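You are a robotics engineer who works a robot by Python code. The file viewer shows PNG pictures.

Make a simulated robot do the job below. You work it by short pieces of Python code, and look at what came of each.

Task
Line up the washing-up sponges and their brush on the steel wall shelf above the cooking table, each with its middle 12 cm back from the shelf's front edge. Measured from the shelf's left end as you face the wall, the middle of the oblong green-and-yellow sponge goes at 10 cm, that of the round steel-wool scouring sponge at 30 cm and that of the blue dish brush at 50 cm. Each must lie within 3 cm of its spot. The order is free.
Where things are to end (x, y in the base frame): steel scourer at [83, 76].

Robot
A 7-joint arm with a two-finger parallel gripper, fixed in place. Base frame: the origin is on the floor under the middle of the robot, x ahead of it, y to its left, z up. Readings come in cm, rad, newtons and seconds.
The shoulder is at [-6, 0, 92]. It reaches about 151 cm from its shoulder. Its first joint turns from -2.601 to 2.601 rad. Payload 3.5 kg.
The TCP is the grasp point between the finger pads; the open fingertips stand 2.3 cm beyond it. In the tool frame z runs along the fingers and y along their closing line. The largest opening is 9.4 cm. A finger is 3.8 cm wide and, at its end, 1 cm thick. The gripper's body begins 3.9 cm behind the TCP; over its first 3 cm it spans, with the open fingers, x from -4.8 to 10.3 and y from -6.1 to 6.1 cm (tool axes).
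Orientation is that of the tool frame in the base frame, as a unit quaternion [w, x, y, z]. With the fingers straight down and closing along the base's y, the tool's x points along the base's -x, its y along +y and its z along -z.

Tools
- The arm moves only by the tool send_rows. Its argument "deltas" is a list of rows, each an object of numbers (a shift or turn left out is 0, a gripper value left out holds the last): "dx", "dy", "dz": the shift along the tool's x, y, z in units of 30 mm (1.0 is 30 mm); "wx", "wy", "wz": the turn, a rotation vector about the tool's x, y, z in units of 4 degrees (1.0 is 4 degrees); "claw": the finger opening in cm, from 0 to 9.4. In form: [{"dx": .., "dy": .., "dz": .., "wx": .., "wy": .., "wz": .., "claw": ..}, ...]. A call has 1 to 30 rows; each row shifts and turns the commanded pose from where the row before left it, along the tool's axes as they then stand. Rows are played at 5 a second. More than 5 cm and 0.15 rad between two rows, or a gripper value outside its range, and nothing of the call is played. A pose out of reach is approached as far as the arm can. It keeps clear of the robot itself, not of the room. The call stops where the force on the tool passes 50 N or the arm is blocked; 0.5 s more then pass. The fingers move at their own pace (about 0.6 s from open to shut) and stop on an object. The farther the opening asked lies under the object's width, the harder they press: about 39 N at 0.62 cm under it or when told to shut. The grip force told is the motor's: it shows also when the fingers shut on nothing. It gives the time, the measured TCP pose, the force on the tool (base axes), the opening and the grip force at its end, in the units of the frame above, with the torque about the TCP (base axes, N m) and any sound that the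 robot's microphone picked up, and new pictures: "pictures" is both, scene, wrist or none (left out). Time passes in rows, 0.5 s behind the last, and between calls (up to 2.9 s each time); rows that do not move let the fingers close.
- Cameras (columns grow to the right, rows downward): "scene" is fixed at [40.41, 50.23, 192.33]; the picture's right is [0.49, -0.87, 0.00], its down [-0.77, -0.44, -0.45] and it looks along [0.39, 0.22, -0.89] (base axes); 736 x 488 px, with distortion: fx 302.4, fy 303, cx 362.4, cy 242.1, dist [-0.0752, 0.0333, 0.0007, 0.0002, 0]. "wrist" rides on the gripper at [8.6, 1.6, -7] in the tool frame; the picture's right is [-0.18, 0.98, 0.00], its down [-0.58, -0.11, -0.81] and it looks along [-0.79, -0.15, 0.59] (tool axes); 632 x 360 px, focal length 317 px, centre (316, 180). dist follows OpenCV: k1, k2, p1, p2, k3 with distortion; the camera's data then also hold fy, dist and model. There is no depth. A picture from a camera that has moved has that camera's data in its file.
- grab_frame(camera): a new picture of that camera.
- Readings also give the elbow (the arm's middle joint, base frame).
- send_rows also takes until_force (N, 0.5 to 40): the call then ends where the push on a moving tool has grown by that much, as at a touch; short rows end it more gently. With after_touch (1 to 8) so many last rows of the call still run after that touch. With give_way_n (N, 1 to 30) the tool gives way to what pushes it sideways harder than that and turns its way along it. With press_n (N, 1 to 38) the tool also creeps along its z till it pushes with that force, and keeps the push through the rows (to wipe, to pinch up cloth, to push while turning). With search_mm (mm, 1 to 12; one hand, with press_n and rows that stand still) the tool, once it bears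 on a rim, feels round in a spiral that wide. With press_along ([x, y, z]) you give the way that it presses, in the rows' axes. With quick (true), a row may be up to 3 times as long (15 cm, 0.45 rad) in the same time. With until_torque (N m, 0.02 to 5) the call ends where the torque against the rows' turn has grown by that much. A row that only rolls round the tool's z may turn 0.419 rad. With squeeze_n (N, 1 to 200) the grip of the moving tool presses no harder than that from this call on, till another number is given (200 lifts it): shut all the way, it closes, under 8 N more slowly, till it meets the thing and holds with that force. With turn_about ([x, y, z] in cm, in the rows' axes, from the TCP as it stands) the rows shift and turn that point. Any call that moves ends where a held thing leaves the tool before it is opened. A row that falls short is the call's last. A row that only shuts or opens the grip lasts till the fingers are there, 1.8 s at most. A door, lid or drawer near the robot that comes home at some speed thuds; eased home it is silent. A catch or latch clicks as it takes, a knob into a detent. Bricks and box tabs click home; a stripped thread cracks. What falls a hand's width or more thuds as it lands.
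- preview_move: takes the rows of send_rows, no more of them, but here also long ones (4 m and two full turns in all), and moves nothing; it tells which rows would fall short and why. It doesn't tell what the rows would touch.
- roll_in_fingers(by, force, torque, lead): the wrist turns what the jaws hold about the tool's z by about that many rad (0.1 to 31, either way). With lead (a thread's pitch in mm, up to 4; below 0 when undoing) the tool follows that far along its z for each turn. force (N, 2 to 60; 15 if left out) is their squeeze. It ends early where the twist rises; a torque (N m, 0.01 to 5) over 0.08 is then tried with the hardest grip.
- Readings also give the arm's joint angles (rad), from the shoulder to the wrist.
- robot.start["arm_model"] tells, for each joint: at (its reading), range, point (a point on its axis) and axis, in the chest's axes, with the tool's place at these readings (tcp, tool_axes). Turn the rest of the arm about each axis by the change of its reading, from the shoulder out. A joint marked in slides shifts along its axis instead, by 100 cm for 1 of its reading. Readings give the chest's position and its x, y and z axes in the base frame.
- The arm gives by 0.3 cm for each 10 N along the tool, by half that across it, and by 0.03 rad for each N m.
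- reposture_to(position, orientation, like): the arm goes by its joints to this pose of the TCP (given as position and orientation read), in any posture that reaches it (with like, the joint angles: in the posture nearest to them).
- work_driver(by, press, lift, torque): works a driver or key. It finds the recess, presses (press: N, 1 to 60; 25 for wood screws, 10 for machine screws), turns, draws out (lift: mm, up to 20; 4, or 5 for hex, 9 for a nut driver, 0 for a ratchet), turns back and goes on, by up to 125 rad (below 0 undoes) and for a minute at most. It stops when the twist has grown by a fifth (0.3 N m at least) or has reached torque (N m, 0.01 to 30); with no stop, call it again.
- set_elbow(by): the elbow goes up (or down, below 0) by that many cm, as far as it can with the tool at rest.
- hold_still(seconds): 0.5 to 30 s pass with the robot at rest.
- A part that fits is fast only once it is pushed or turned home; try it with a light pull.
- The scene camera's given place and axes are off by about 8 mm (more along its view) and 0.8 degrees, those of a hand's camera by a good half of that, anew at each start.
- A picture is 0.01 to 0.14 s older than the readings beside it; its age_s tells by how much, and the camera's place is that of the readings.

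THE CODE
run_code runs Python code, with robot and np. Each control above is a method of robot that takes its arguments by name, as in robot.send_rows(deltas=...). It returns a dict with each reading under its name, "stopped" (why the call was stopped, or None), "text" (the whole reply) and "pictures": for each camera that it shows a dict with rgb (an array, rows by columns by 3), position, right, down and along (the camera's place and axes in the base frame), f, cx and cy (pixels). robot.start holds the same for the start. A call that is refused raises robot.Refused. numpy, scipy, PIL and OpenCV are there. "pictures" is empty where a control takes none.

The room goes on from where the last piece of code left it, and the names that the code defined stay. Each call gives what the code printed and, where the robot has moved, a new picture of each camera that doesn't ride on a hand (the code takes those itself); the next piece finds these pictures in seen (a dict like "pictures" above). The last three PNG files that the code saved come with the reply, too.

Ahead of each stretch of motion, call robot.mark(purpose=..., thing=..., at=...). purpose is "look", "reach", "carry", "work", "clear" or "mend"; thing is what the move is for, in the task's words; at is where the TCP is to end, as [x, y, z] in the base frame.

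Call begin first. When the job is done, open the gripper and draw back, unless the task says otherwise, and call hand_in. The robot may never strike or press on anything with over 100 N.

Request:
begin()

```text
The code runs in /workdir/runs/start0.
clock: 0.0
position: [96.31, -16.21, 107.21]
orientation: [0.0, 0.001, 1.0, 0.0]
contact_force: [-0.1, -0.7, 0.2]
wrist_torque: [0.0, 0.0, 0.01]
opening: 9.39
grip_force: 0.0
joint angles: [0.157, 1.874, 0.244, 0.3, 0.0, -1.874, -0.157]
elbow: [86.97, -14.54, 121.49]
chest position: [-5.99, 0.06, 91.96]
chest axes: [[1.0, 0.0, 0.0001], [0.0, 1.0, 0.0001], [-0.0001, -0.0001, 1.0]]
at 0 s; pictures: scene
```

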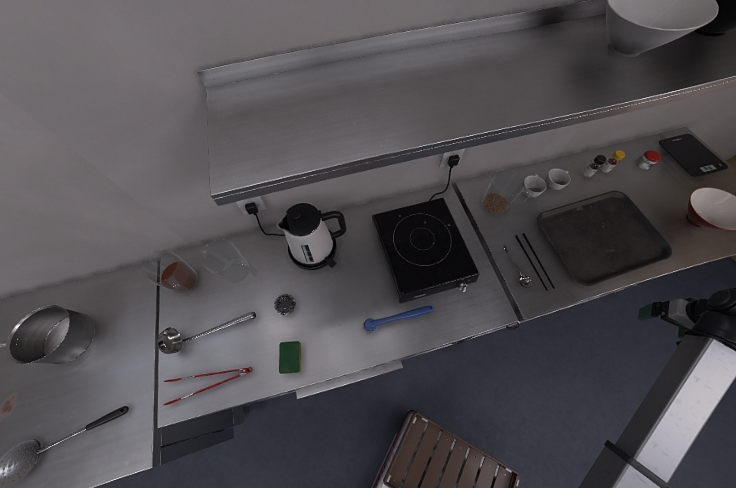

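```python
import json
s=robot.start
print({k:(v if k!='pictures' else list(v)) for k,v in s.items()})
from PIL import Image
p=robot.grab_frame(camera='scene')
print(p.keys())
sc=p['pictures']['scene']
print({k:v for k,v in sc.items() if k!='rgb'})
Image.fromarray(sc['rgb']).resize((1472,976),Image.LANCZOS).save('s.png')
Image.fromarray(sc['rgb'][260:420,230:470]).resize((1440,960),Image.LANCZOS).save('s2.png')
w=robot.grab_frame(camera='wrist')['pictures']['wrist']
print({k:v for k,v in w.items() if k!='rgb'})
Image.fromarray(w['rgb']).save('w.png')
```

```text
{'stopped': None, 'text': 'clock: 0.0\nposition: [96.31, -16.21, 107.21]\norientation: [0.0, 0.001, 1.0, 0.0]\ncontact_force: [-0.1, -0.7, 0.2]\nwrist_torque: [0.0, 0.0, 0.01]\nopening: 9.39\ngrip_force: 0.0\njoint angles: [0.157, 1.874, 0.244, 0.3, 0.0, -1.874, -0.157]\nelbow: [86.97, -14.54, 121.49]\nchest position: [-5.99, 0.06, 91.96]\nchest axes: [[1.0, 0.0, 0.0001], [0.0, 1.0, 0.0001], [-0.0001, -0.0001, 1.0]]', 'clock': 0.0, 'position': [96.31, -16.21, 107.21], 'orientation': [0.0, 0.001, 1.0, 0.0], 'contact_force': [-0.1, -0.7, 0.2], 'wrist_torque': [0.0, 0.0, 0.01], 'opening': 9.39, 'grip_force': 0.0, 'joint angles': [0.157, 1.874, 0.244, 0.3, 0.0, -1.874, -0.157], 'elbow': [86.97, -14.54, 121.49], 'chest position': [-5.99, 0.06, 91.96], 'chest axes': [[1.0, 0.0, 0.0001], [0.0, 1.0, 0.0001], [-0.0001, -0.0001, 1.0]], 'pictures': ['scene', 'wrist'], 'arm_model': {'at': [0.15638, 1.87413, 0.24504, 0.30072, 0.0, -1.87413, -0.15638], 'range': [[-2.56563, 2.56563], [0.66323, 2.40855], [0.0, 0.40143], [0.0, 0.40143], [-2.86234, 2.86234], [-2.00713, 2.00713], [-3.00197, 3.00197]], 'point': [[0.01, 0.01, -12.91], [0.01, 0.01, 0.09], [62.71, -9.88, 19.96], [92.95, -14.64, 29.54], [92.95, -14.64, 29.54], [102.38,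 -16.13, 32.52], [102.38, -16.13, 26.02]], 'axis': [[-0.0001, -0.0001, -1.0], [-0.1557, -0.9878, 0.0001], [0.9427, -0.1486, 0.2987], [0.9427, -0.1486, 0.2987], [0.9427, -0.1486, 0.2987], [-0.1557, -0.9878, 0.0001], [0.0, -0.0001, -1.0]], 'slides': [False, False, True, True, False, False, False], 'tcp': [102.38, -16.13, 15.32], 'tool_axes': [[-1.0, 0.0001, 0.0], [0.0001, 1.0, -0.0001], [0.0, -0.0001, -1.0]]}}
dict_keys(['stopped', 'text', 'taken', 'pictures'])
{'position': array([ 40.41,  50.23, 192.33]), 'right': array([ 0.4949, -0.869 ,  0.    ]), 'down': array([-0.7747, -0.4412, -0.453 ]), 'along': array([ 0.3937,  0.2242, -0.8915]), 'f': 302.4, 'cx': 362.4, 'cy': 242.1, 'fy': 303.0, 'dist': array([-0.0752,  0.0333,  0.0007,  0.0002,  0.    ]), 'model': 'radial', 'age_s': 0.066}
{'position': array([ 87.8 , -14.52, 113.99]), 'right': array([ 1.840e-01,  9.829e-01, -6.000e-04]), 'down': array([ 0.5807, -0.1082,  0.807 ]), 'along': array([ 0.7931, -0.1487, -0.5906]), 'f': 317.0, 'cx': 316.0, 'cy': 180.0, 'age_s': 0.022}
at 0 s; pictures: s.png, s2.png, w.png
```

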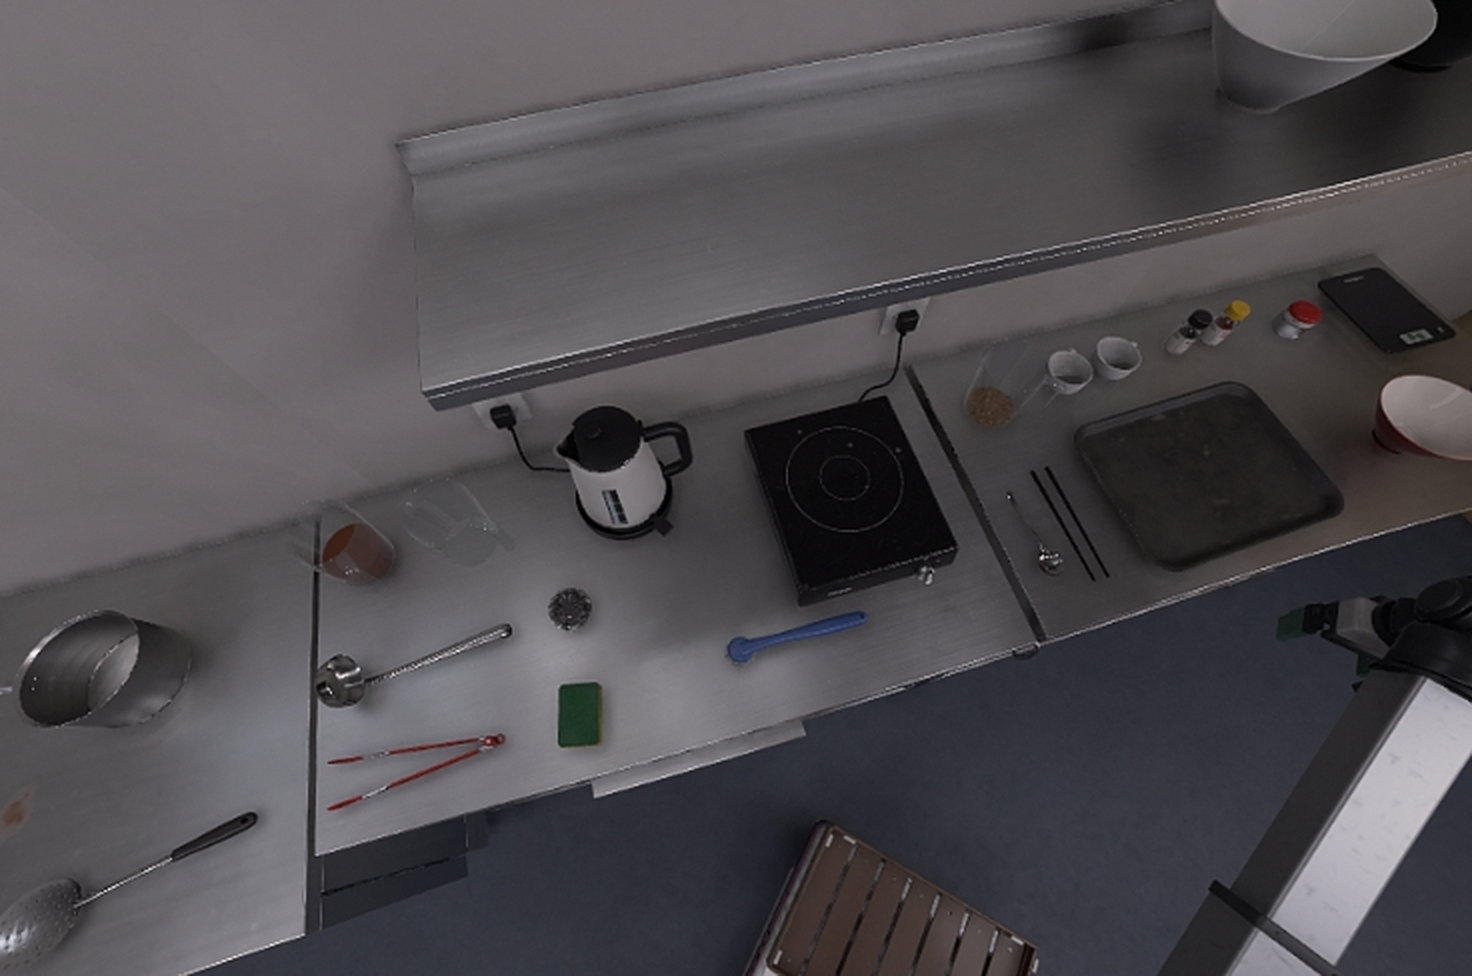

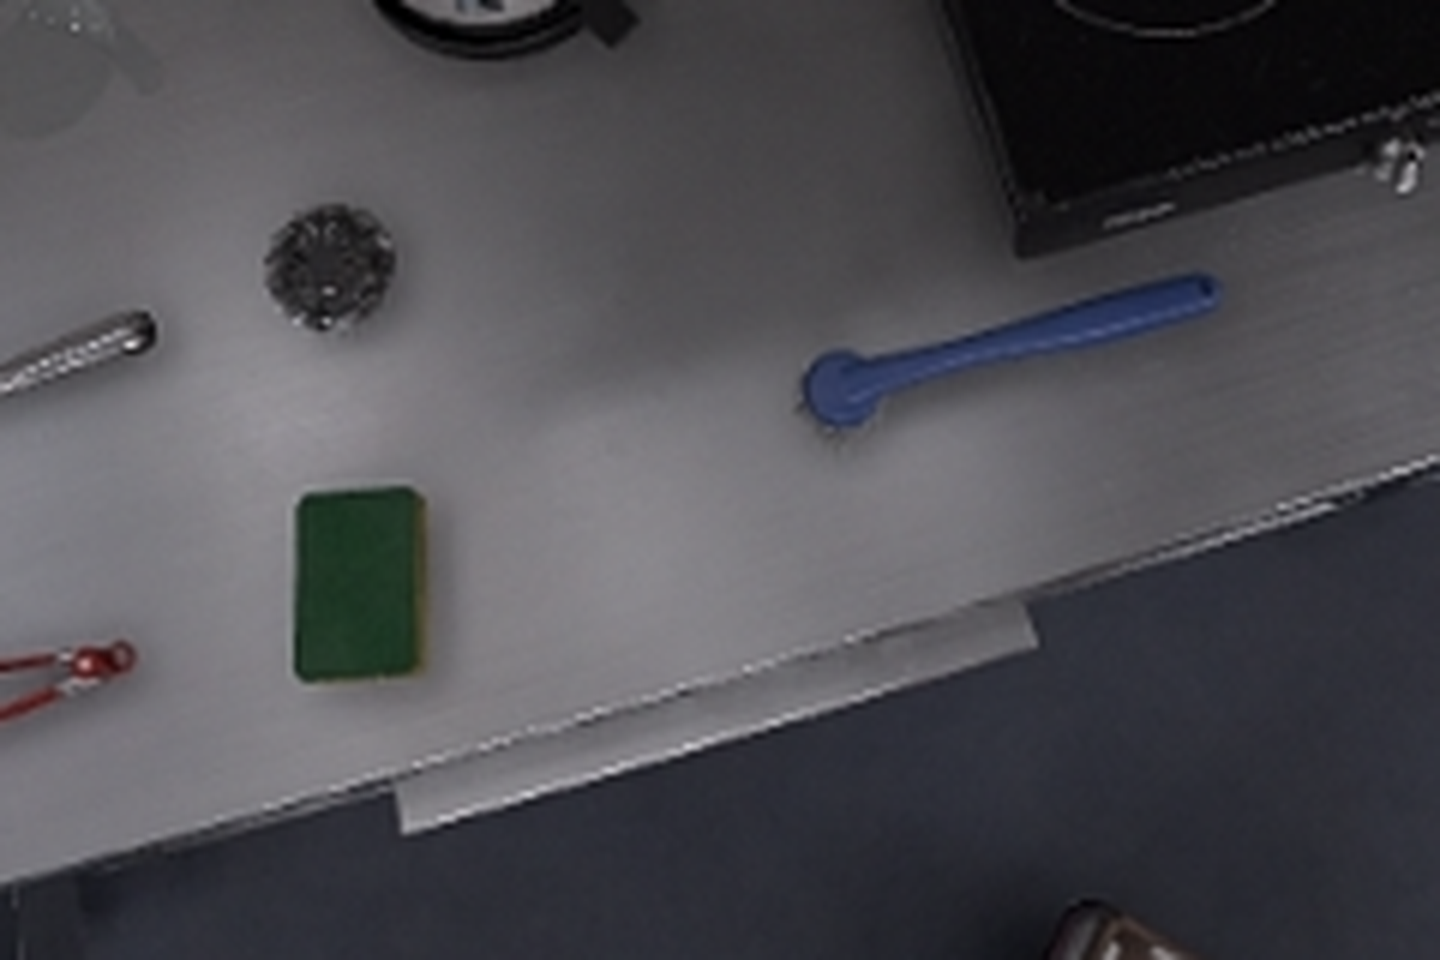

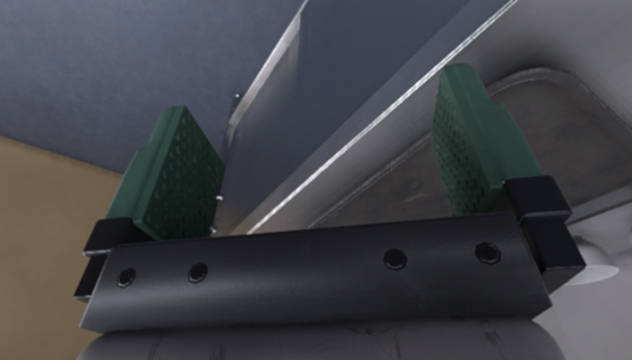

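```python
import cv2
from scipy.spatial.transform import Rotation as Rot, Slerp
def ray(c,u,v):
    if 'dist' in c and c['dist'] is not None:
        K=np.array([[c['f'],0,c['cx']],[0,c.get('fy',c['f']),c['cy']],[0,0,1]])
        x,y=cv2.undistortPointsIter(np.array([[[u,v]]],float),K,np.array(c['dist']),None,None,(3,100,1e-10))[0,0]
    else:
        x=(u-c['cx'])/c['f'];y=(v-c['cy'])/c['f']
    d=np.array(c['along'])+x*np.array(c['right'])+y*np.array(c['down'])
    return np.array(c['position']),d/np.linalg.norm(d)
def onz(c,u,v,z):
    o,d=ray(c,u,v);return o+d*(z-o[2])/d[2]
def proj(c,P):
    P=np.atleast_2d(np.array(P,float))-c['position']
    Q=np.stack([P@c['right'],P@c['down'],P@c['along']],1)
    K=np.array([[c['f'],0,c['cx']],[0,c.get('fy',c['f']),c['cy']],[0,0,1]])
    return cv2.projectPoints(Q,np.zeros(3),np.zeros(3),K,np.array(c.get('dist',np.zeros(5))))[0][:,0]
def crop(c,x0,y0,x1,y1,k,name,gain=1):
    im=np.clip(c['rgb'][y0:y1,x0:x1].astype(float)*gain,0,255).astype(np.uint8)
    Image.fromarray(im).resize(((x1-x0)*k,(y1-y0)*k),Image.BICUBIC).save(name)
np.set_printoptions(precision=2,suppress=True)
sc0=sc;w0=w
for z in (125,130,135,140,145,150):
    A=onz(sc,211,195,z);B=onz(sc,735,76,z);C=onz(sc,206,88,z);M=onz(sc,450,139,z)
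    e=(B-A)/np.linalg.norm(B-A);n=np.array([-e[1],e[0],0])
    print(z,A,M,B,C,e,'depth',(C-A)@n,(C-A)@e,'spot',A+30*e+12*n)
for z in (70,75,80,85,90):
    print(z,[onz(sc,*q,z) for q in [(158,428),(520,321),(735,256),(159,258),(453,185),(290,357),(285,304),(370,325),(432,309)]])
crop(sc,180,50,300,220,7,'a.png',1.5)
crop(sc,600,260,736,380,8,'b.png',2)
```

```text
125 [ 62.1  110.84 125.  ] [114.31  61.33 125.  ] [194.05 -15.64 125.  ] [ 95.73 145.19 125.  ] [ 0.72 -0.69  0.  ] depth 48.068336320525404 0.5194998401403633 spot [ 92.06  98.75 125.  ]
130 [ 60.49 106.34 130.  ] [108.82  60.51 130.  ] [182.64 -10.75 130.  ] [ 91.63 138.13 130.  ] [ 0.72 -0.69  0.  ] depth 44.49872869238598 0.4809212095046554 spot [ 90.45  94.25 130.  ]
135 [ 58.87 101.84 135.  ] [103.33  59.68 135.  ] [171.23  -5.86 135.  ] [ 87.52 131.08 135.  ] [ 0.72 -0.69  0.  ] depth 40.929121064246566 0.44234257886895073 spot [ 88.84  89.74 135.  ]
140 [ 57.26  97.34 140.  ] [ 97.84  58.86 140.  ] [159.82  -0.97 140.  ] [ 83.41 124.03 140.  ] [ 0.72 -0.69  0.  ] depth 37.359513436107136 0.4037639482332458 spot [ 87.23  85.24 140.  ]
145 [ 55.65  92.84 145.  ] [ 92.36  58.03 145.  ] [148.41   3.93 145.  ] [ 79.3  116.98 145.  ] [ 0.72 -0.69  0.  ] depth 33.78990580796772 0.36518531759756817 spot [ 85.62  80.74 145.  ]
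150 [ 54.04  88.34 150.  ] [ 86.87  57.21 150.  ] [137.     8.82 150.  ] [ 75.19 109.93 150.  ] [ 0.72 -0.69  0.  ] depth 30.22029817982833 0.32660668696183964 spot [ 84.    76.24 150.  ]
70 [array([ -6.17, 107.69,  70.  ]), array([94.97,  7.18, 70.  ]), array([172.96, -70.95,  70.  ]), array([ 41.66, 157.41,  70.  ]), array([145.34,  57.13,  70.  ]), array([37.63, 80.72, 70.  ]), array([53.66, 94.65, 70.  ]), array([63.67, 59.98, 70.  ]), array([81.86, 40.95, 70.  ])]
75 [array([ -4.26, 105.34,  75.  ]), array([92.74,  8.94, 75.  ]), array([167.54, -66.  ,  75.  ]), array([ 41.61, 153.03,  75.  ]), array([141.05,  56.85,  75.  ]), array([37.75, 79.48, 75.  ]), array([53.12, 92.83, 75.  ]), array([62.72, 59.58, 75.  ]), array([80.17, 41.33, 75.  ])]
80 [array([ -2.36, 102.99,  80.  ]), array([90.51, 10.7 , 80.  ]), array([162.12, -61.05,  80.  ]), array([ 41.56, 148.65,  80.  ]), array([136.76,  56.56,  80.  ]), array([37.86, 78.23, 80.  ]), array([52.57, 91.02, 80.  ]), array([61.77, 59.18, 80.  ]), array([78.47, 41.71, 80.  ])]
85 [array([ -0.46, 100.64,  85.  ]), array([88.28, 12.46, 85.  ]), array([156.7 , -56.09,  85.  ]), array([ 41.5 , 144.27,  85.  ]), array([132.47,  56.28,  85.  ]), array([37.97, 76.98, 85.  ]), array([52.03, 89.2 , 85.  ]), array([60.82, 58.78, 85.  ]), array([76.78, 42.09, 85.  ])]
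90 [array([ 1.45, 98.29, 90.  ]), array([86.05, 14.22, 90.  ]), array([151.29, -51.14,  90.  ]), array([ 41.45, 139.89,  90.  ]), array([128.18,  56.  ,  90.  ]), array([38.09, 75.74, 90.  ]), array([51.49, 87.39, 90.  ]), array([59.87, 58.38, 90.  ]), array([75.08, 42.47, 90.  ])]
at 0 s; pictures: a.png, b.png
```

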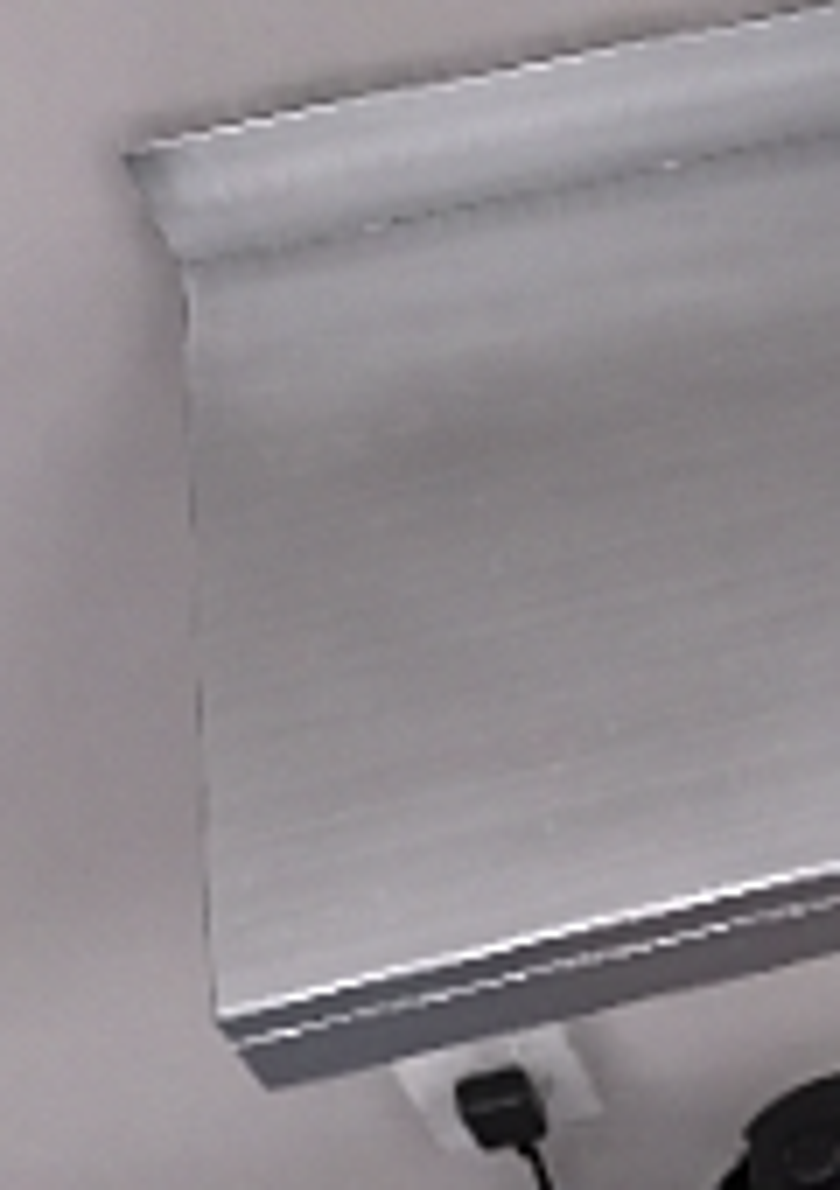

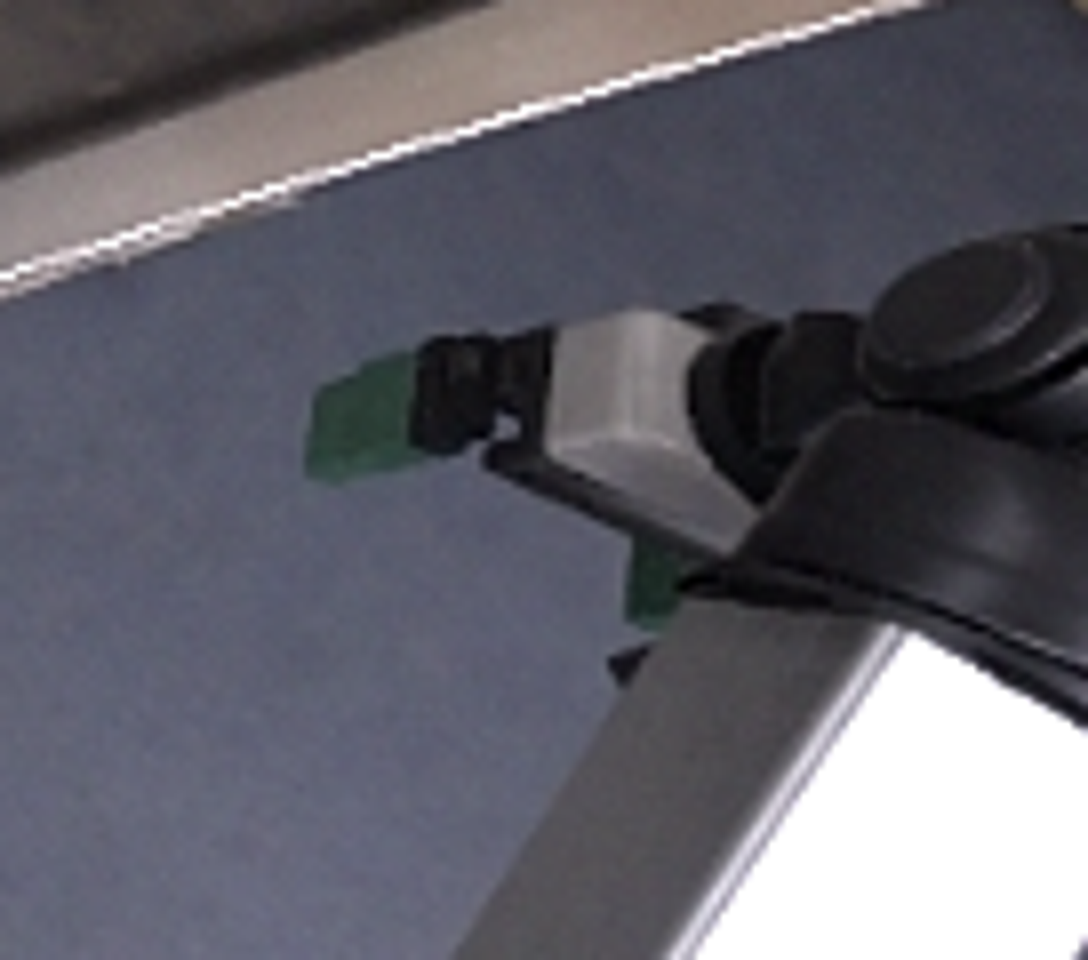

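```python
def grab(cam,n=4):
    ps=[robot.grab_frame(camera=cam)['pictures'][cam] for _ in range(n)]
    c=dict(ps[-1]);c['rgb']=np.mean([p['rgb'] for p in ps],0).round().astype(np.uint8);return c
sc0=grab('scene',8);w0=grab('wrist',4)
for z in (82,84,86,88,90):
    a=[onz(w0,*q,z) for q in [(250,232),(400,101),(515,2)]]
    b=[onz(sc0,*q,z) for q in [(523,321),(735,256)]]
    e=b[1]-b[0];e/=np.linalg.norm(e);n=np.array([-e[1],e[0],0])
    print(z,a,[(x-b[0])@n for x in a],e)
am=robot.start['arm_model'];CH=np.array(robot.start['chest position'])
S=CH+np.array(am['point'][1]);LW=17.2
def Rq(q): return Rot.from_quat([q[1],q[2],q[3],q[0]]).as_matrix()
def tool(az,lean,top=False):
    a=np.radians(az);t=np.radians(lean);h=np.array([np.cos(a),np.sin(a),0]);up=np.array([0,0,1.])
    z=h*np.sin(t)-up*np.cos(t);x=-(h*np.cos(t)+up*np.sin(t))
    if top:x=-x
    return np.stack([x,np.cross(z,x),z],1)
def ik(P,R):
    W=np.array(P)-LW*R[:,2]-S;L=np.linalg.norm(W);u=W/L
    az=np.arctan2(u[1],u[0]);el=np.arcsin(u[2])
    l=np.array([-np.sin(az),np.cos(az),0]);up=np.cross(u,l)
    z=R[:,2];q6=-np.arccos(z@u);q5=np.arctan2(z@l,-z@up)
    l2=Rot.from_rotvec(u*q5).apply(l)
    q7=np.arctan2(np.cross(l2,R[:,1])@z,l2@R[:,1])
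    return np.array([-az,el+np.pi/2,L,q5,q6,q7])
print(ik(robot.start['position'],Rq(robot.start['orientation'])), 'Lmax',np.linalg.norm(np.array(am['point'][5])-am['point'][1])+100*(2*.40143-.24504-.30072))
for nm,P,az,top in [('sponge',[68.7,90,153.2],45,False),('scour',[83,76,153.2],41,False),('brush',[96.5,60,153.2],70,True),('brush',[97.3,62,153.2],5,True)]:
    for ln in (20,25,30,35,40,45):
        print(nm,az,ln,ik(P,tool(az,ln,top)))
crop(sc0,350,290,450,345,14,'a.png',1.6)
crop(sc0,255,280,325,385,10,'b.png',1.6)
Image.fromarray(w0['rgb']).resize((1264,720),Image.BICUBIC).save('w.png')
```

```text
82 [array([147.16, -40.43,  82.  ]), array([115.96,  -8.92,  82.  ]), array([105.65,   1.69,  82.  ])] [np.float64(4.178997448636615), np.float64(4.505894739233063), np.float64(4.745300178596147)] [ 0.71 -0.71  0.  ]
84 [array([143.45, -38.81,  84.  ]), array([114.2 ,  -9.27,  84.  ]), array([104.53,   0.68,  84.  ])] [np.float64(2.8336422043962712), np.float64(3.1401020276218663), np.float64(3.3645399496756)] [ 0.71 -0.71  0.  ]
86 [array([139.74, -37.19,  86.  ]), array([112.44,  -9.62,  86.  ]), array([103.42,  -0.34,  86.  ])] [np.float64(1.4882869601558903), np.float64(1.7743093160106627), np.float64(1.983779720755039)] [ 0.71 -0.71  0.  ]
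88 [array([136.03, -35.57,  88.  ]), array([110.68,  -9.97,  88.  ]), array([102.3 ,  -1.35,  88.  ])] [np.float64(0.14293171591551992), np.float64(0.4085166043994749), np.float64(0.6030194918344923)] [ 0.71 -0.71  0.  ]
90 [array([132.32, -33.95,  90.  ]), array([108.92, -10.32,  90.  ]), array([101.18,  -2.36,  90.  ])] [np.float64(-1.2024235283248543), np.float64(-0.9572761072117265), np.float64(-0.7777407370860594)] [ 0.71 -0.71  0.  ]
[  0.16   1.87 108.51   0.    -1.87  -0.16] Lmax 134.30015332892756
sponge 45 20 [ -0.88   2.18 135.3   -0.03  -1.83   0.08]
sponge 45 25 [ -0.88   2.18 133.84  -0.04  -1.75   0.08]
sponge 45 30 [ -0.89   2.18 132.36  -0.05  -1.66   0.08]
sponge 45 35 [ -0.89   2.18 130.87  -0.06  -1.57   0.08]
sponge 45 40 [ -0.89   2.18 129.37  -0.07  -1.49   0.08]
sponge 45 45 [ -0.89   2.18 127.89  -0.07  -1.4    0.09]
scour 41 20 [ -0.71   2.18 135.35   0.    -1.83  -0.01]
scour 41 25 [ -0.71   2.18 133.88   0.    -1.74  -0.01]
scour 41 30 [ -0.71   2.18 132.39   0.    -1.66  -0.01]
scour 41 35 [ -0.71   2.18 130.89   0.01  -1.57  -0.01]
scour 41 40 [ -0.71   2.18 129.39   0.01  -1.48  -0.01]
scour 41 45 [ -0.71   2.18 127.91   0.01  -1.4   -0.01]
brush 70 20 [ -0.5    2.17 137.95   0.24  -1.89   2.52]
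brush 70 25 [ -0.49   2.17 136.77   0.3   -1.82   2.53]
brush 70 30 [ -0.48   2.17 135.57   0.35  -1.75   2.54]
brush 70 35 [ -0.47   2.17 134.35   0.4   -1.68   2.54]
brush 70 40 [ -0.47   2.16 133.12   0.46  -1.61   2.54]
brush 70 45 [ -0.46   2.16 131.89   0.51  -1.54   2.53]
brush 5 20 [ -0.56   2.16 138.71  -0.16  -1.85  -2.74]
brush 5 25 [ -0.57   2.16 137.37  -0.2   -1.77  -2.74]
brush 5 30 [ -0.57   2.16 136.    -0.24  -1.69  -2.74]
brush 5 35 [ -0.58   2.16 134.62  -0.27  -1.61  -2.74]
brush 5 40 [ -0.58   2.16 133.25  -0.31  -1.53  -2.73]
brush 5 45 [ -0.59   2.16 131.87  -0.35  -1.45  -2.73]
at 0 s; pictures: a.png, b.png, w.png
```

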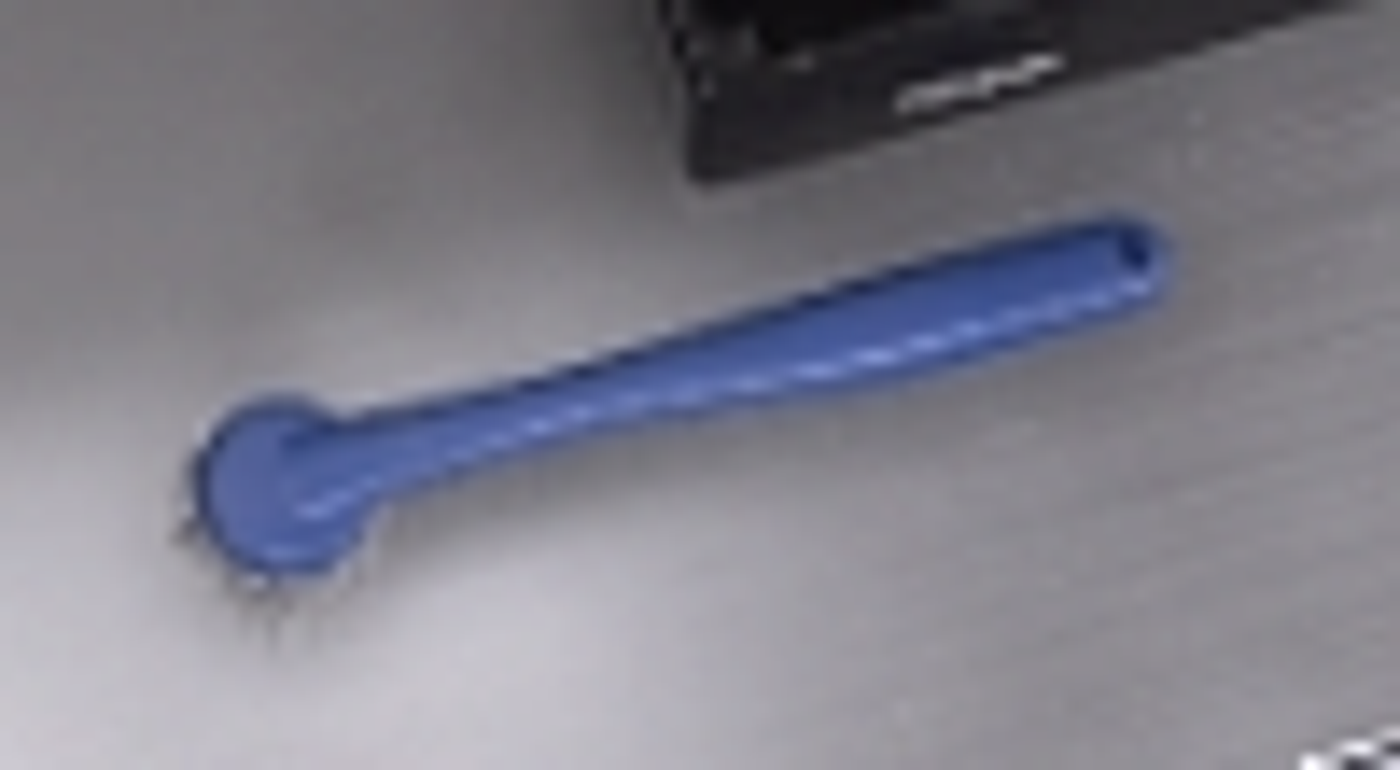

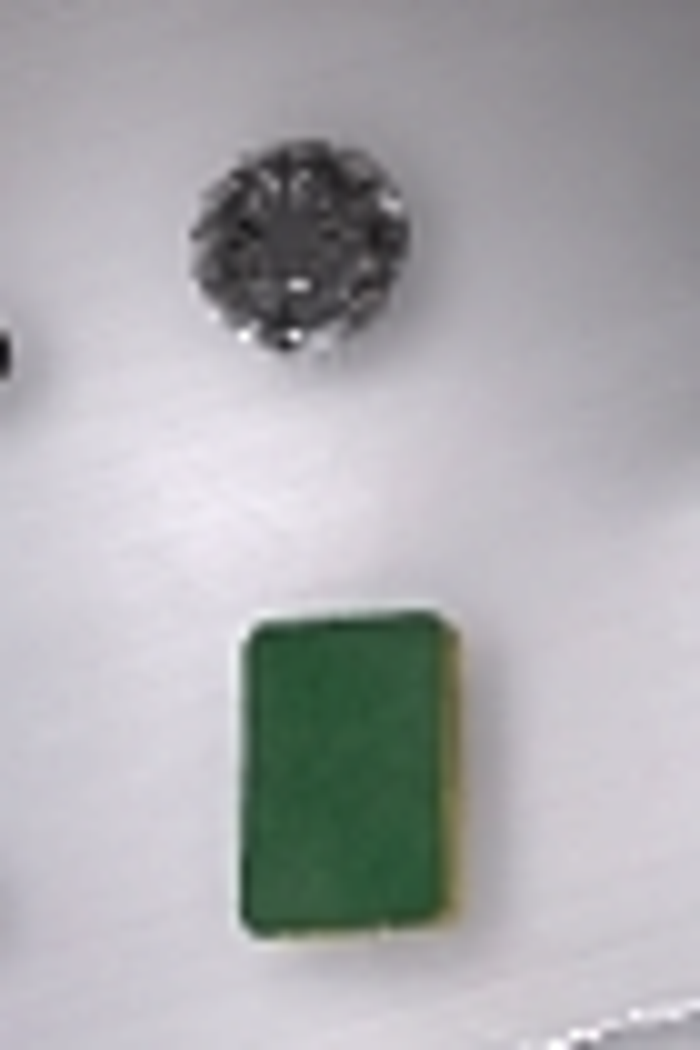

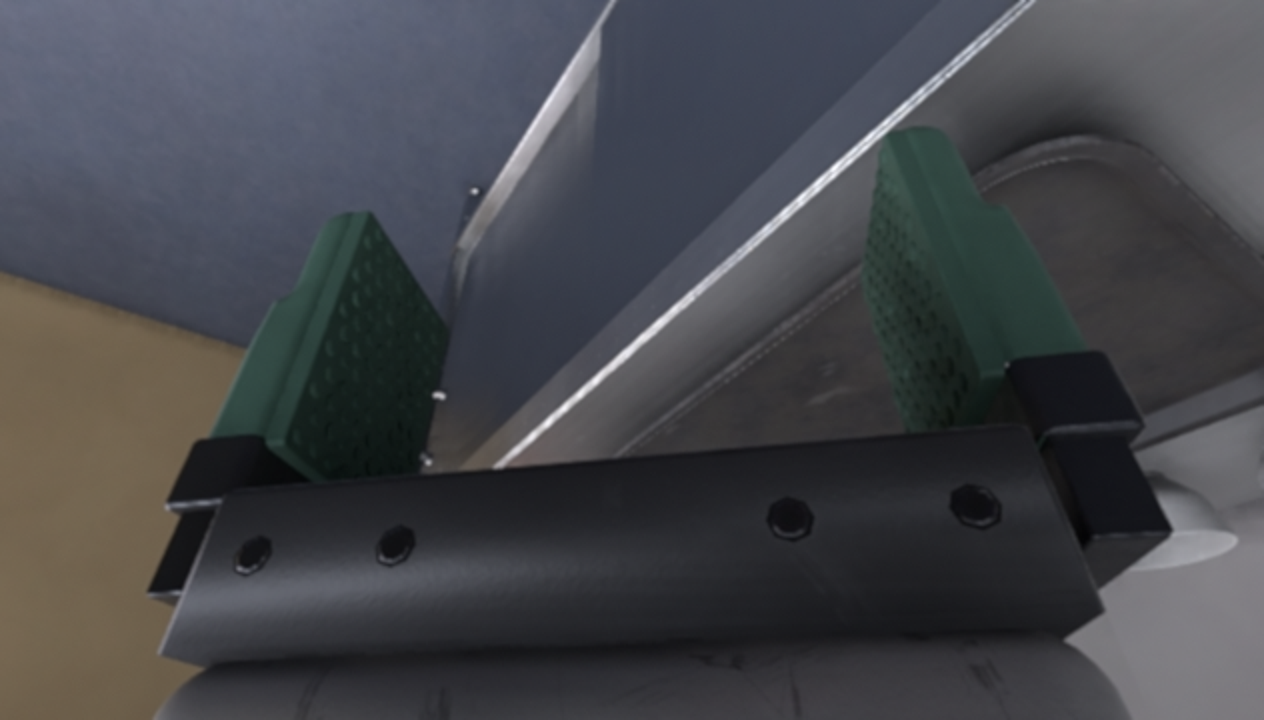

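```python
from scipy.interpolate import CubicSpline, PchipInterpolator
last=robot.start
def cur(): return np.array(last['position'],float),Rq(last['orientation'])
def plan(wps,step=4.2,rstep=0.12,v0=0.3,v1=0.2,start=None,blend=8,ramp=3):
    P0,R0=start or cur()
    Ps=[P0]+[np.array(w[0],float) for w in wps];Rs=[R0]+[w[1] for w in wps]
    RR=Rot.from_matrix(np.array(Rs))
    seg=[max(np.linalg.norm(Ps[i+1]-Ps[i]),(RR[i].inv()*RR[i+1]).magnitude()*step/rstep,1e-3) for i in range(len(wps))]
    s=np.r_[0,np.cumsum(seg)];N=600;t=np.linspace(0,s[-1],N)
    P=np.stack([np.interp(t,s,np.array(Ps)[:,k]) for k in range(3)],1);Q=Slerp(s,RR)(t).as_quat()
    for i in range(1,N):
        if Q[i]@Q[i-1]<0:Q[i]*=-1
    X=np.c_[P,Q];Y=X.copy();h=int(blend/s[-1]*N)
    for i in range(N):
        k=min(h,int(i*.6),int((N-1-i)*.6));Y[i]=X[i-k:i+k+1].mean(0)
    P=Y[:,:3];Rr=Rot.from_quat(Y[:,3:])
    c=np.r_[0,np.cumsum(np.maximum(np.linalg.norm(np.diff(P,axis=0),axis=1)/step,(Rr[:-1].inv()*Rr[1:]).magnitude()/rstep)+1e-9)]
    n=1
    while True:
        i=np.arange(n);v=np.minimum(1,np.minimum(v0+(1-v0)*i/ramp,v1+(1-v1)*(n-1-i)/ramp))
        if v.sum()>=c[-1]:break
        n+=1
    cc=np.clip(np.cumsum(v)/v.sum()*c[-1],0,c[-1])
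    Pn=np.stack([np.interp(cc,c,P[:,k]) for k in range(3)],1);Rn=Slerp(c,Rr)(cc).as_matrix()
    return [(P0,R0)]+list(zip(Pn,Rn))
def torows(poses,claw=None):
    rows=[]
    for (p,r),(p2,r2) in zip(poses[:-1],poses[1:]):
        d=r.T@(p2-p)/3;w=np.degrees(Rot.from_matrix(r.T@r2).as_rotvec())/4
        rows.append(dict(zip(['dx','dy','dz','wx','wy','wz'],map(float,np.r_[d,w]))))
    if claw is not None:rows[0]['claw']=claw
    return rows
def send(rows,**k):
    global last
    for i in range(0,len(rows),30):
        last=robot.send_rows(deltas=rows[i:i+30],**k)
        if last['stopped']:break
    print(last['text']);return last
def show(c,name,k=2,flip=False,gain=1):
    im=np.clip(c['rgb'].astype(float)*gain,0,255).astype(np.uint8)
    if flip:im=im[::-1,::-1]
    Image.fromarray(im).resize((im.shape[1]*k,im.shape[0]*k),Image.BICUBIC).save(name)
def tri(obs):
    A=np.zeros((3,3));b=np.zeros(3);rs=[ray(*o) for o in obs]
    for o,d in rs:
        M=np.eye(3)-np.outer(d,d);A+=M;b+=M@o
    X=np.linalg.solve(A,b);return X,[round(float(np.linalg.norm(np.cross(X-o,d))),2) for o,d in rs]
tgt=[56,37,106]
ps=plan([(tgt,tool(22,6))],v1=0.4)
rows=torows(ps);print(len(rows));print(robot.preview_move(deltas=rows)['text'])
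robot.mark(purpose='reach',thing='green-and-yellow sponge',at=[38,75.5,91])
send(rows)
w1=grab('wrist');sc1=grab('scene');L1=last
show(w1,'w.png');show(sc1,'s.png',gain=1.3)
```

```text
19
would fall short: row 10 (row 10: the arm would meet the robot's body; short by 0.9 cm and 0.0 rad; another posture of the arm reaches the last pose)
clock: 3.1
position: [78.88, 6.98, 106.64]
orientation: [0.023, -0.084, 0.996, 0.004]
contact_force: [0.1, 0.7, 0.4]
wrist_torque: [0.0, -0.04, -0.02]
opening: 9.39
grip_force: 0.1
joint angles: [-0.08, 1.932, 0.155, 0.208, 0.01, -1.888, -0.084]
elbow: [68.64, 5.9, 120.43]
out of reach, approached as far as the arm can: row 9 (row 9: the arm would meet the robot's body; short by 1.9 cm and 0.017 rad)
joints allow a turn about the tool's z of: [2.967, -2.793]
chest position: [-6.0, 0.1, 91.96]
chest axes: [[1.0, 0.0, 0.0002], [0.0, 1.0, -0.0003], [-0.0002, 0.0003, 1.0]]
at 3 s; pictures: scene, w.png, s.png
```

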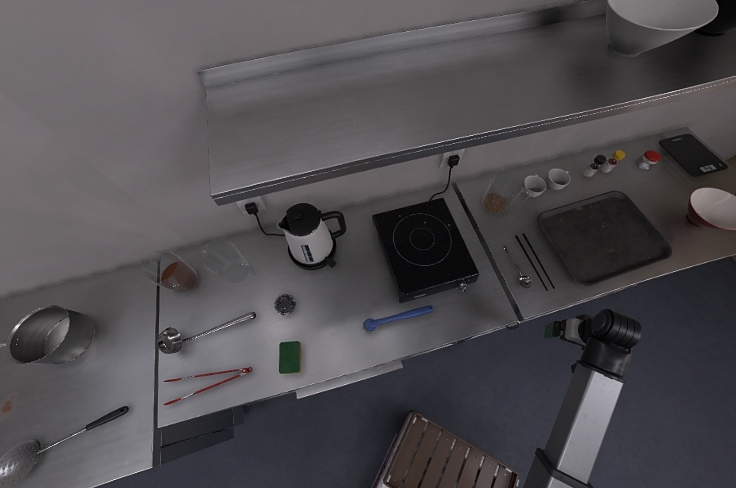

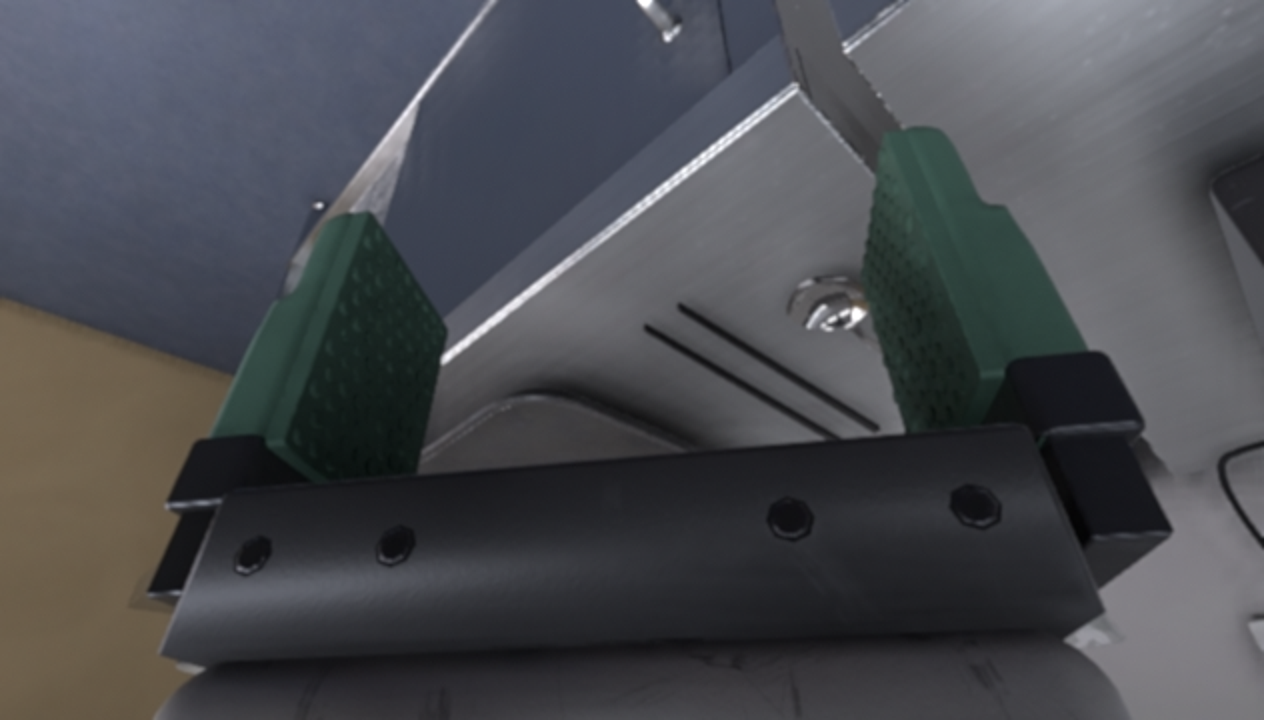

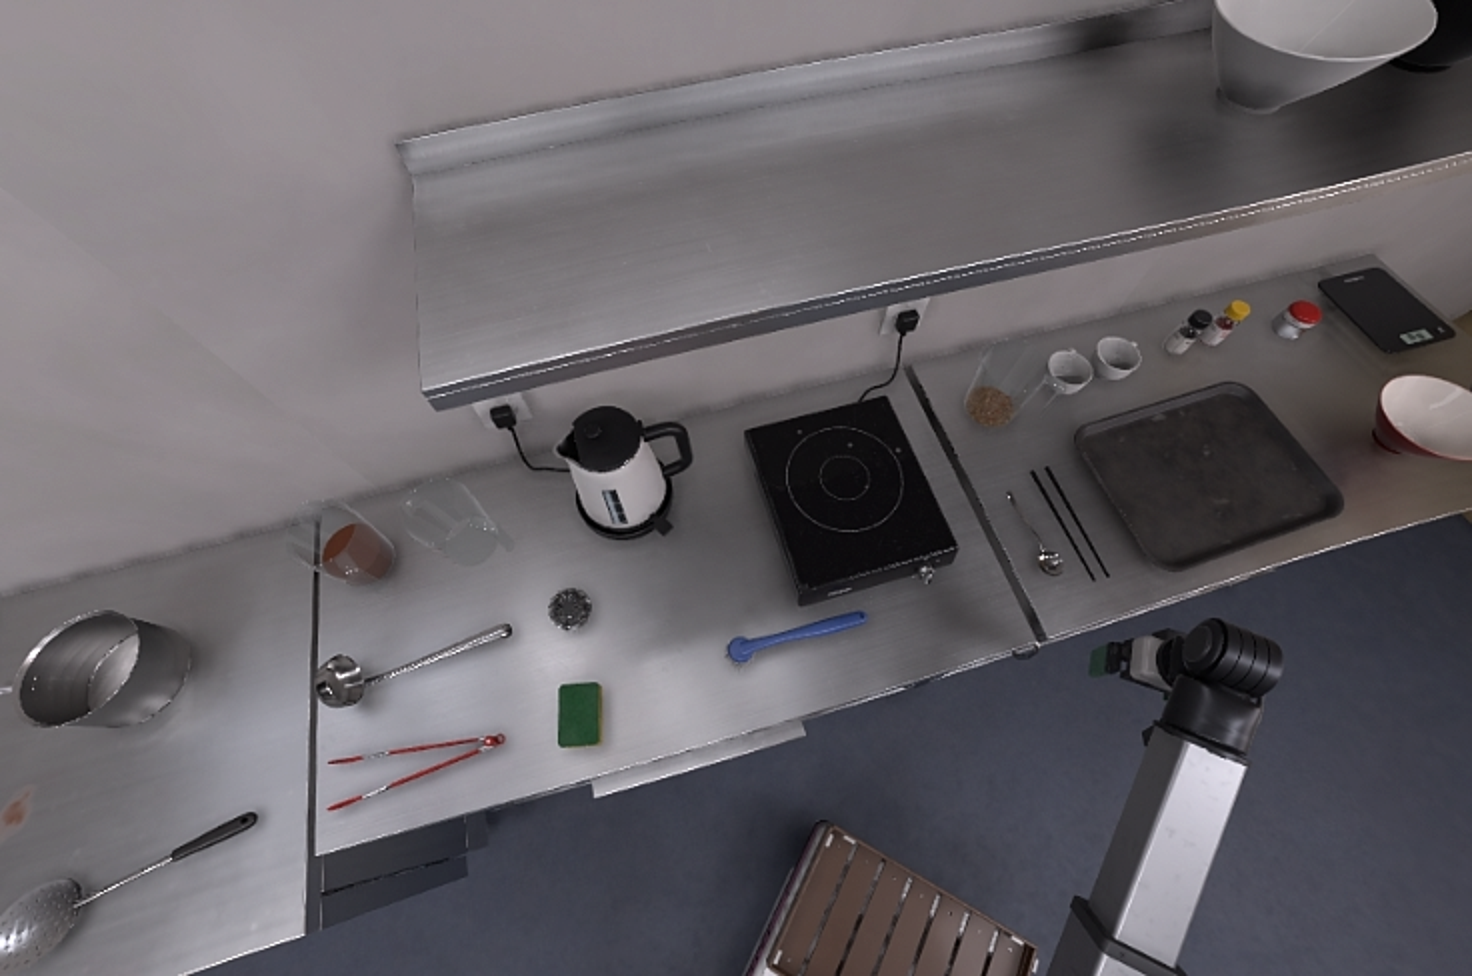

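```python
def pv(wps,start=None):
    ps=[cur()]+[(np.array(p,float),r) for p,r in wps]
    try: return robot.preview_move(deltas=torows(ps))
    except robot.Refused as e: return {'text':'REFUSED '+str(e)}
print(pv([([56,37,106],tool(22,25))]))
for P,az,ln in [([56,37,106],22,6),([56,37,106],22,10),([56,37,106],22,15),([56,37,102],22,6),([56,37,100],22,6),([79,7,110],10,3),([79,7,110],10,10),([79,7,130],10,25),([79,7,150],10,35),([79,7,156],10,30)]:
    print(P,az,ln,ik(P,tool(az,ln)),pv([(P,tool(az,ln))])['text'])
for o in [[(w1,398,43),(sc0,521.5,321)],[(w1,322,163),(sc0,554.3,288)],[(w1,339.5,152.5),(sc0,547,289.7)],[(w1,439,214),(sc0,516,235)]]:
    print(tri(o))
```

```text
{'stopped': None, 'text': 'every row is in reach', 'every row is in reach': '', 'pictures': {}}
[56, 37, 106] 22 6 [-0.54  1.99 76.92 -0.02 -1.88  0.15] every row is in reach
[56, 37, 106] 22 10 [-0.54  1.99 75.78 -0.03 -1.82  0.15] every row is in reach
[56, 37, 106] 22 15 [-0.55  1.99 74.33 -0.04 -1.74  0.15] every row is in reach
[56, 37, 102] 22 6 [-0.54  1.94 75.39 -0.02 -1.83  0.15] every row is in reach
[56, 37, 100] 22 6 [-0.54  1.91 74.7  -0.02 -1.81  0.15] every row is in reach
[79, 7, 110] 10 3 [-0.08  1.97 91.39  0.01 -1.91 -0.09] would fall short: row 1 (row 1: the arm would meet the robot's body; short by 2.8 cm and 0.0 rad; no clear posture reaches the last pose from here; it does with the tool turned by [0.209, -0.157, 0.017] rad about the base axes)
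[79, 7, 110] 10 10 [-0.08  1.97 89.38  0.02 -1.8  -0.09] every row is in reach
[79, 7, 130] 10 25 [-0.07  2.17 94.63  0.04 -1.74 -0.09] every row is in reach
[79, 7, 150] 10 35 [ -0.07   2.33 104.31   0.06  -1.72  -0.08] every row is in reach
[79, 7, 156] 10 30 [ -0.07   2.37 110.     0.05  -1.85  -0.08] would fall short: row 1 (row 1: the arm would meet the robot's body; short by 45.4 cm and 0.454 rad; another posture of the arm reaches the last pose)
(array([85.9 , 13.87, 89.69]), [0.51, 0.51])
(array([103.67,   7.02,  88.95]), [1.0, 1.0])
(array([101.55,   9.26,  89.03]), [1.02, 1.02])
(array([116.92,  26.15,  90.11]), [1.08, 1.08])
at 3 s; pictures: scene
```

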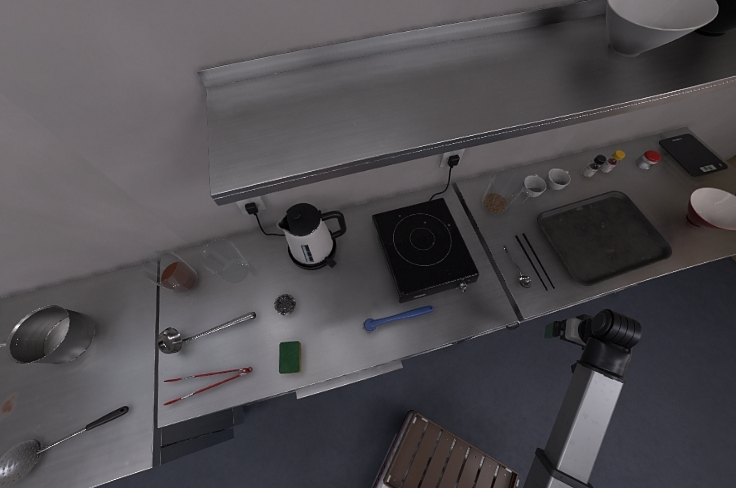

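```python
def check(ps,rows):
    J=np.array([ik(*p) for p in ps]);print('n',len(rows),'min',J.min(0),'max',J.max(0))
    if len(rows)<=30: t=robot.preview_move(deltas=rows)['text']
    else:
        idx=np.unique(np.linspace(0,len(ps)-1,30).round().astype(int));t=robot.preview_move(deltas=torows([ps[i] for i in idx]))['text']
    print(t);return t.startswith('every row')
def go(wps,claw=None,kw={},extra=[],**k):
    ps=plan(wps,**k);rows=torows(ps,claw)
    assert check(ps,rows)
    return send(rows+extra,**kw)
robot.mark(purpose='reach',thing='green-and-yellow sponge',at=[38,75.5,92])
go([([54,39,104],tool(26,11))],v1=0.4)
w2=grab('wrist');sc2=grab('scene');L2=last
show(w2,'w.png');show(sc2,'s.png',gain=1.3)
```

```text
n 13 min [-0.58  1.93 74.09 -0.02 -1.89 -0.09] max [-0.08  1.97 90.14  0.01 -1.78  0.12]
every row is in reach
clock: 6.1
position: [53.8, 39.09, 104.07]
orientation: [0.094, -0.225, 0.97, 0.017]
contact_force: [-0.1, -0.6, 0.6]
wrist_torque: [0.03, 0.0, 0.0]
opening: 9.39
grip_force: 0.1
joint angles: [-0.583, 1.974, 0.077, 0.124, -0.03, -1.784, 0.119]
elbow: [43.13, 32.44, 117.09]
joints allow a turn about the tool's z of: [2.793, -3.142]
chest position: [-5.97, 0.03, 91.92]
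chest axes: [[1.0, -0.0001, 0.0004], [0.0001, 1.0, -0.0008], [-0.0004, 0.0008, 1.0]]
at 6 s; pictures: scene, w.png, s.png
```

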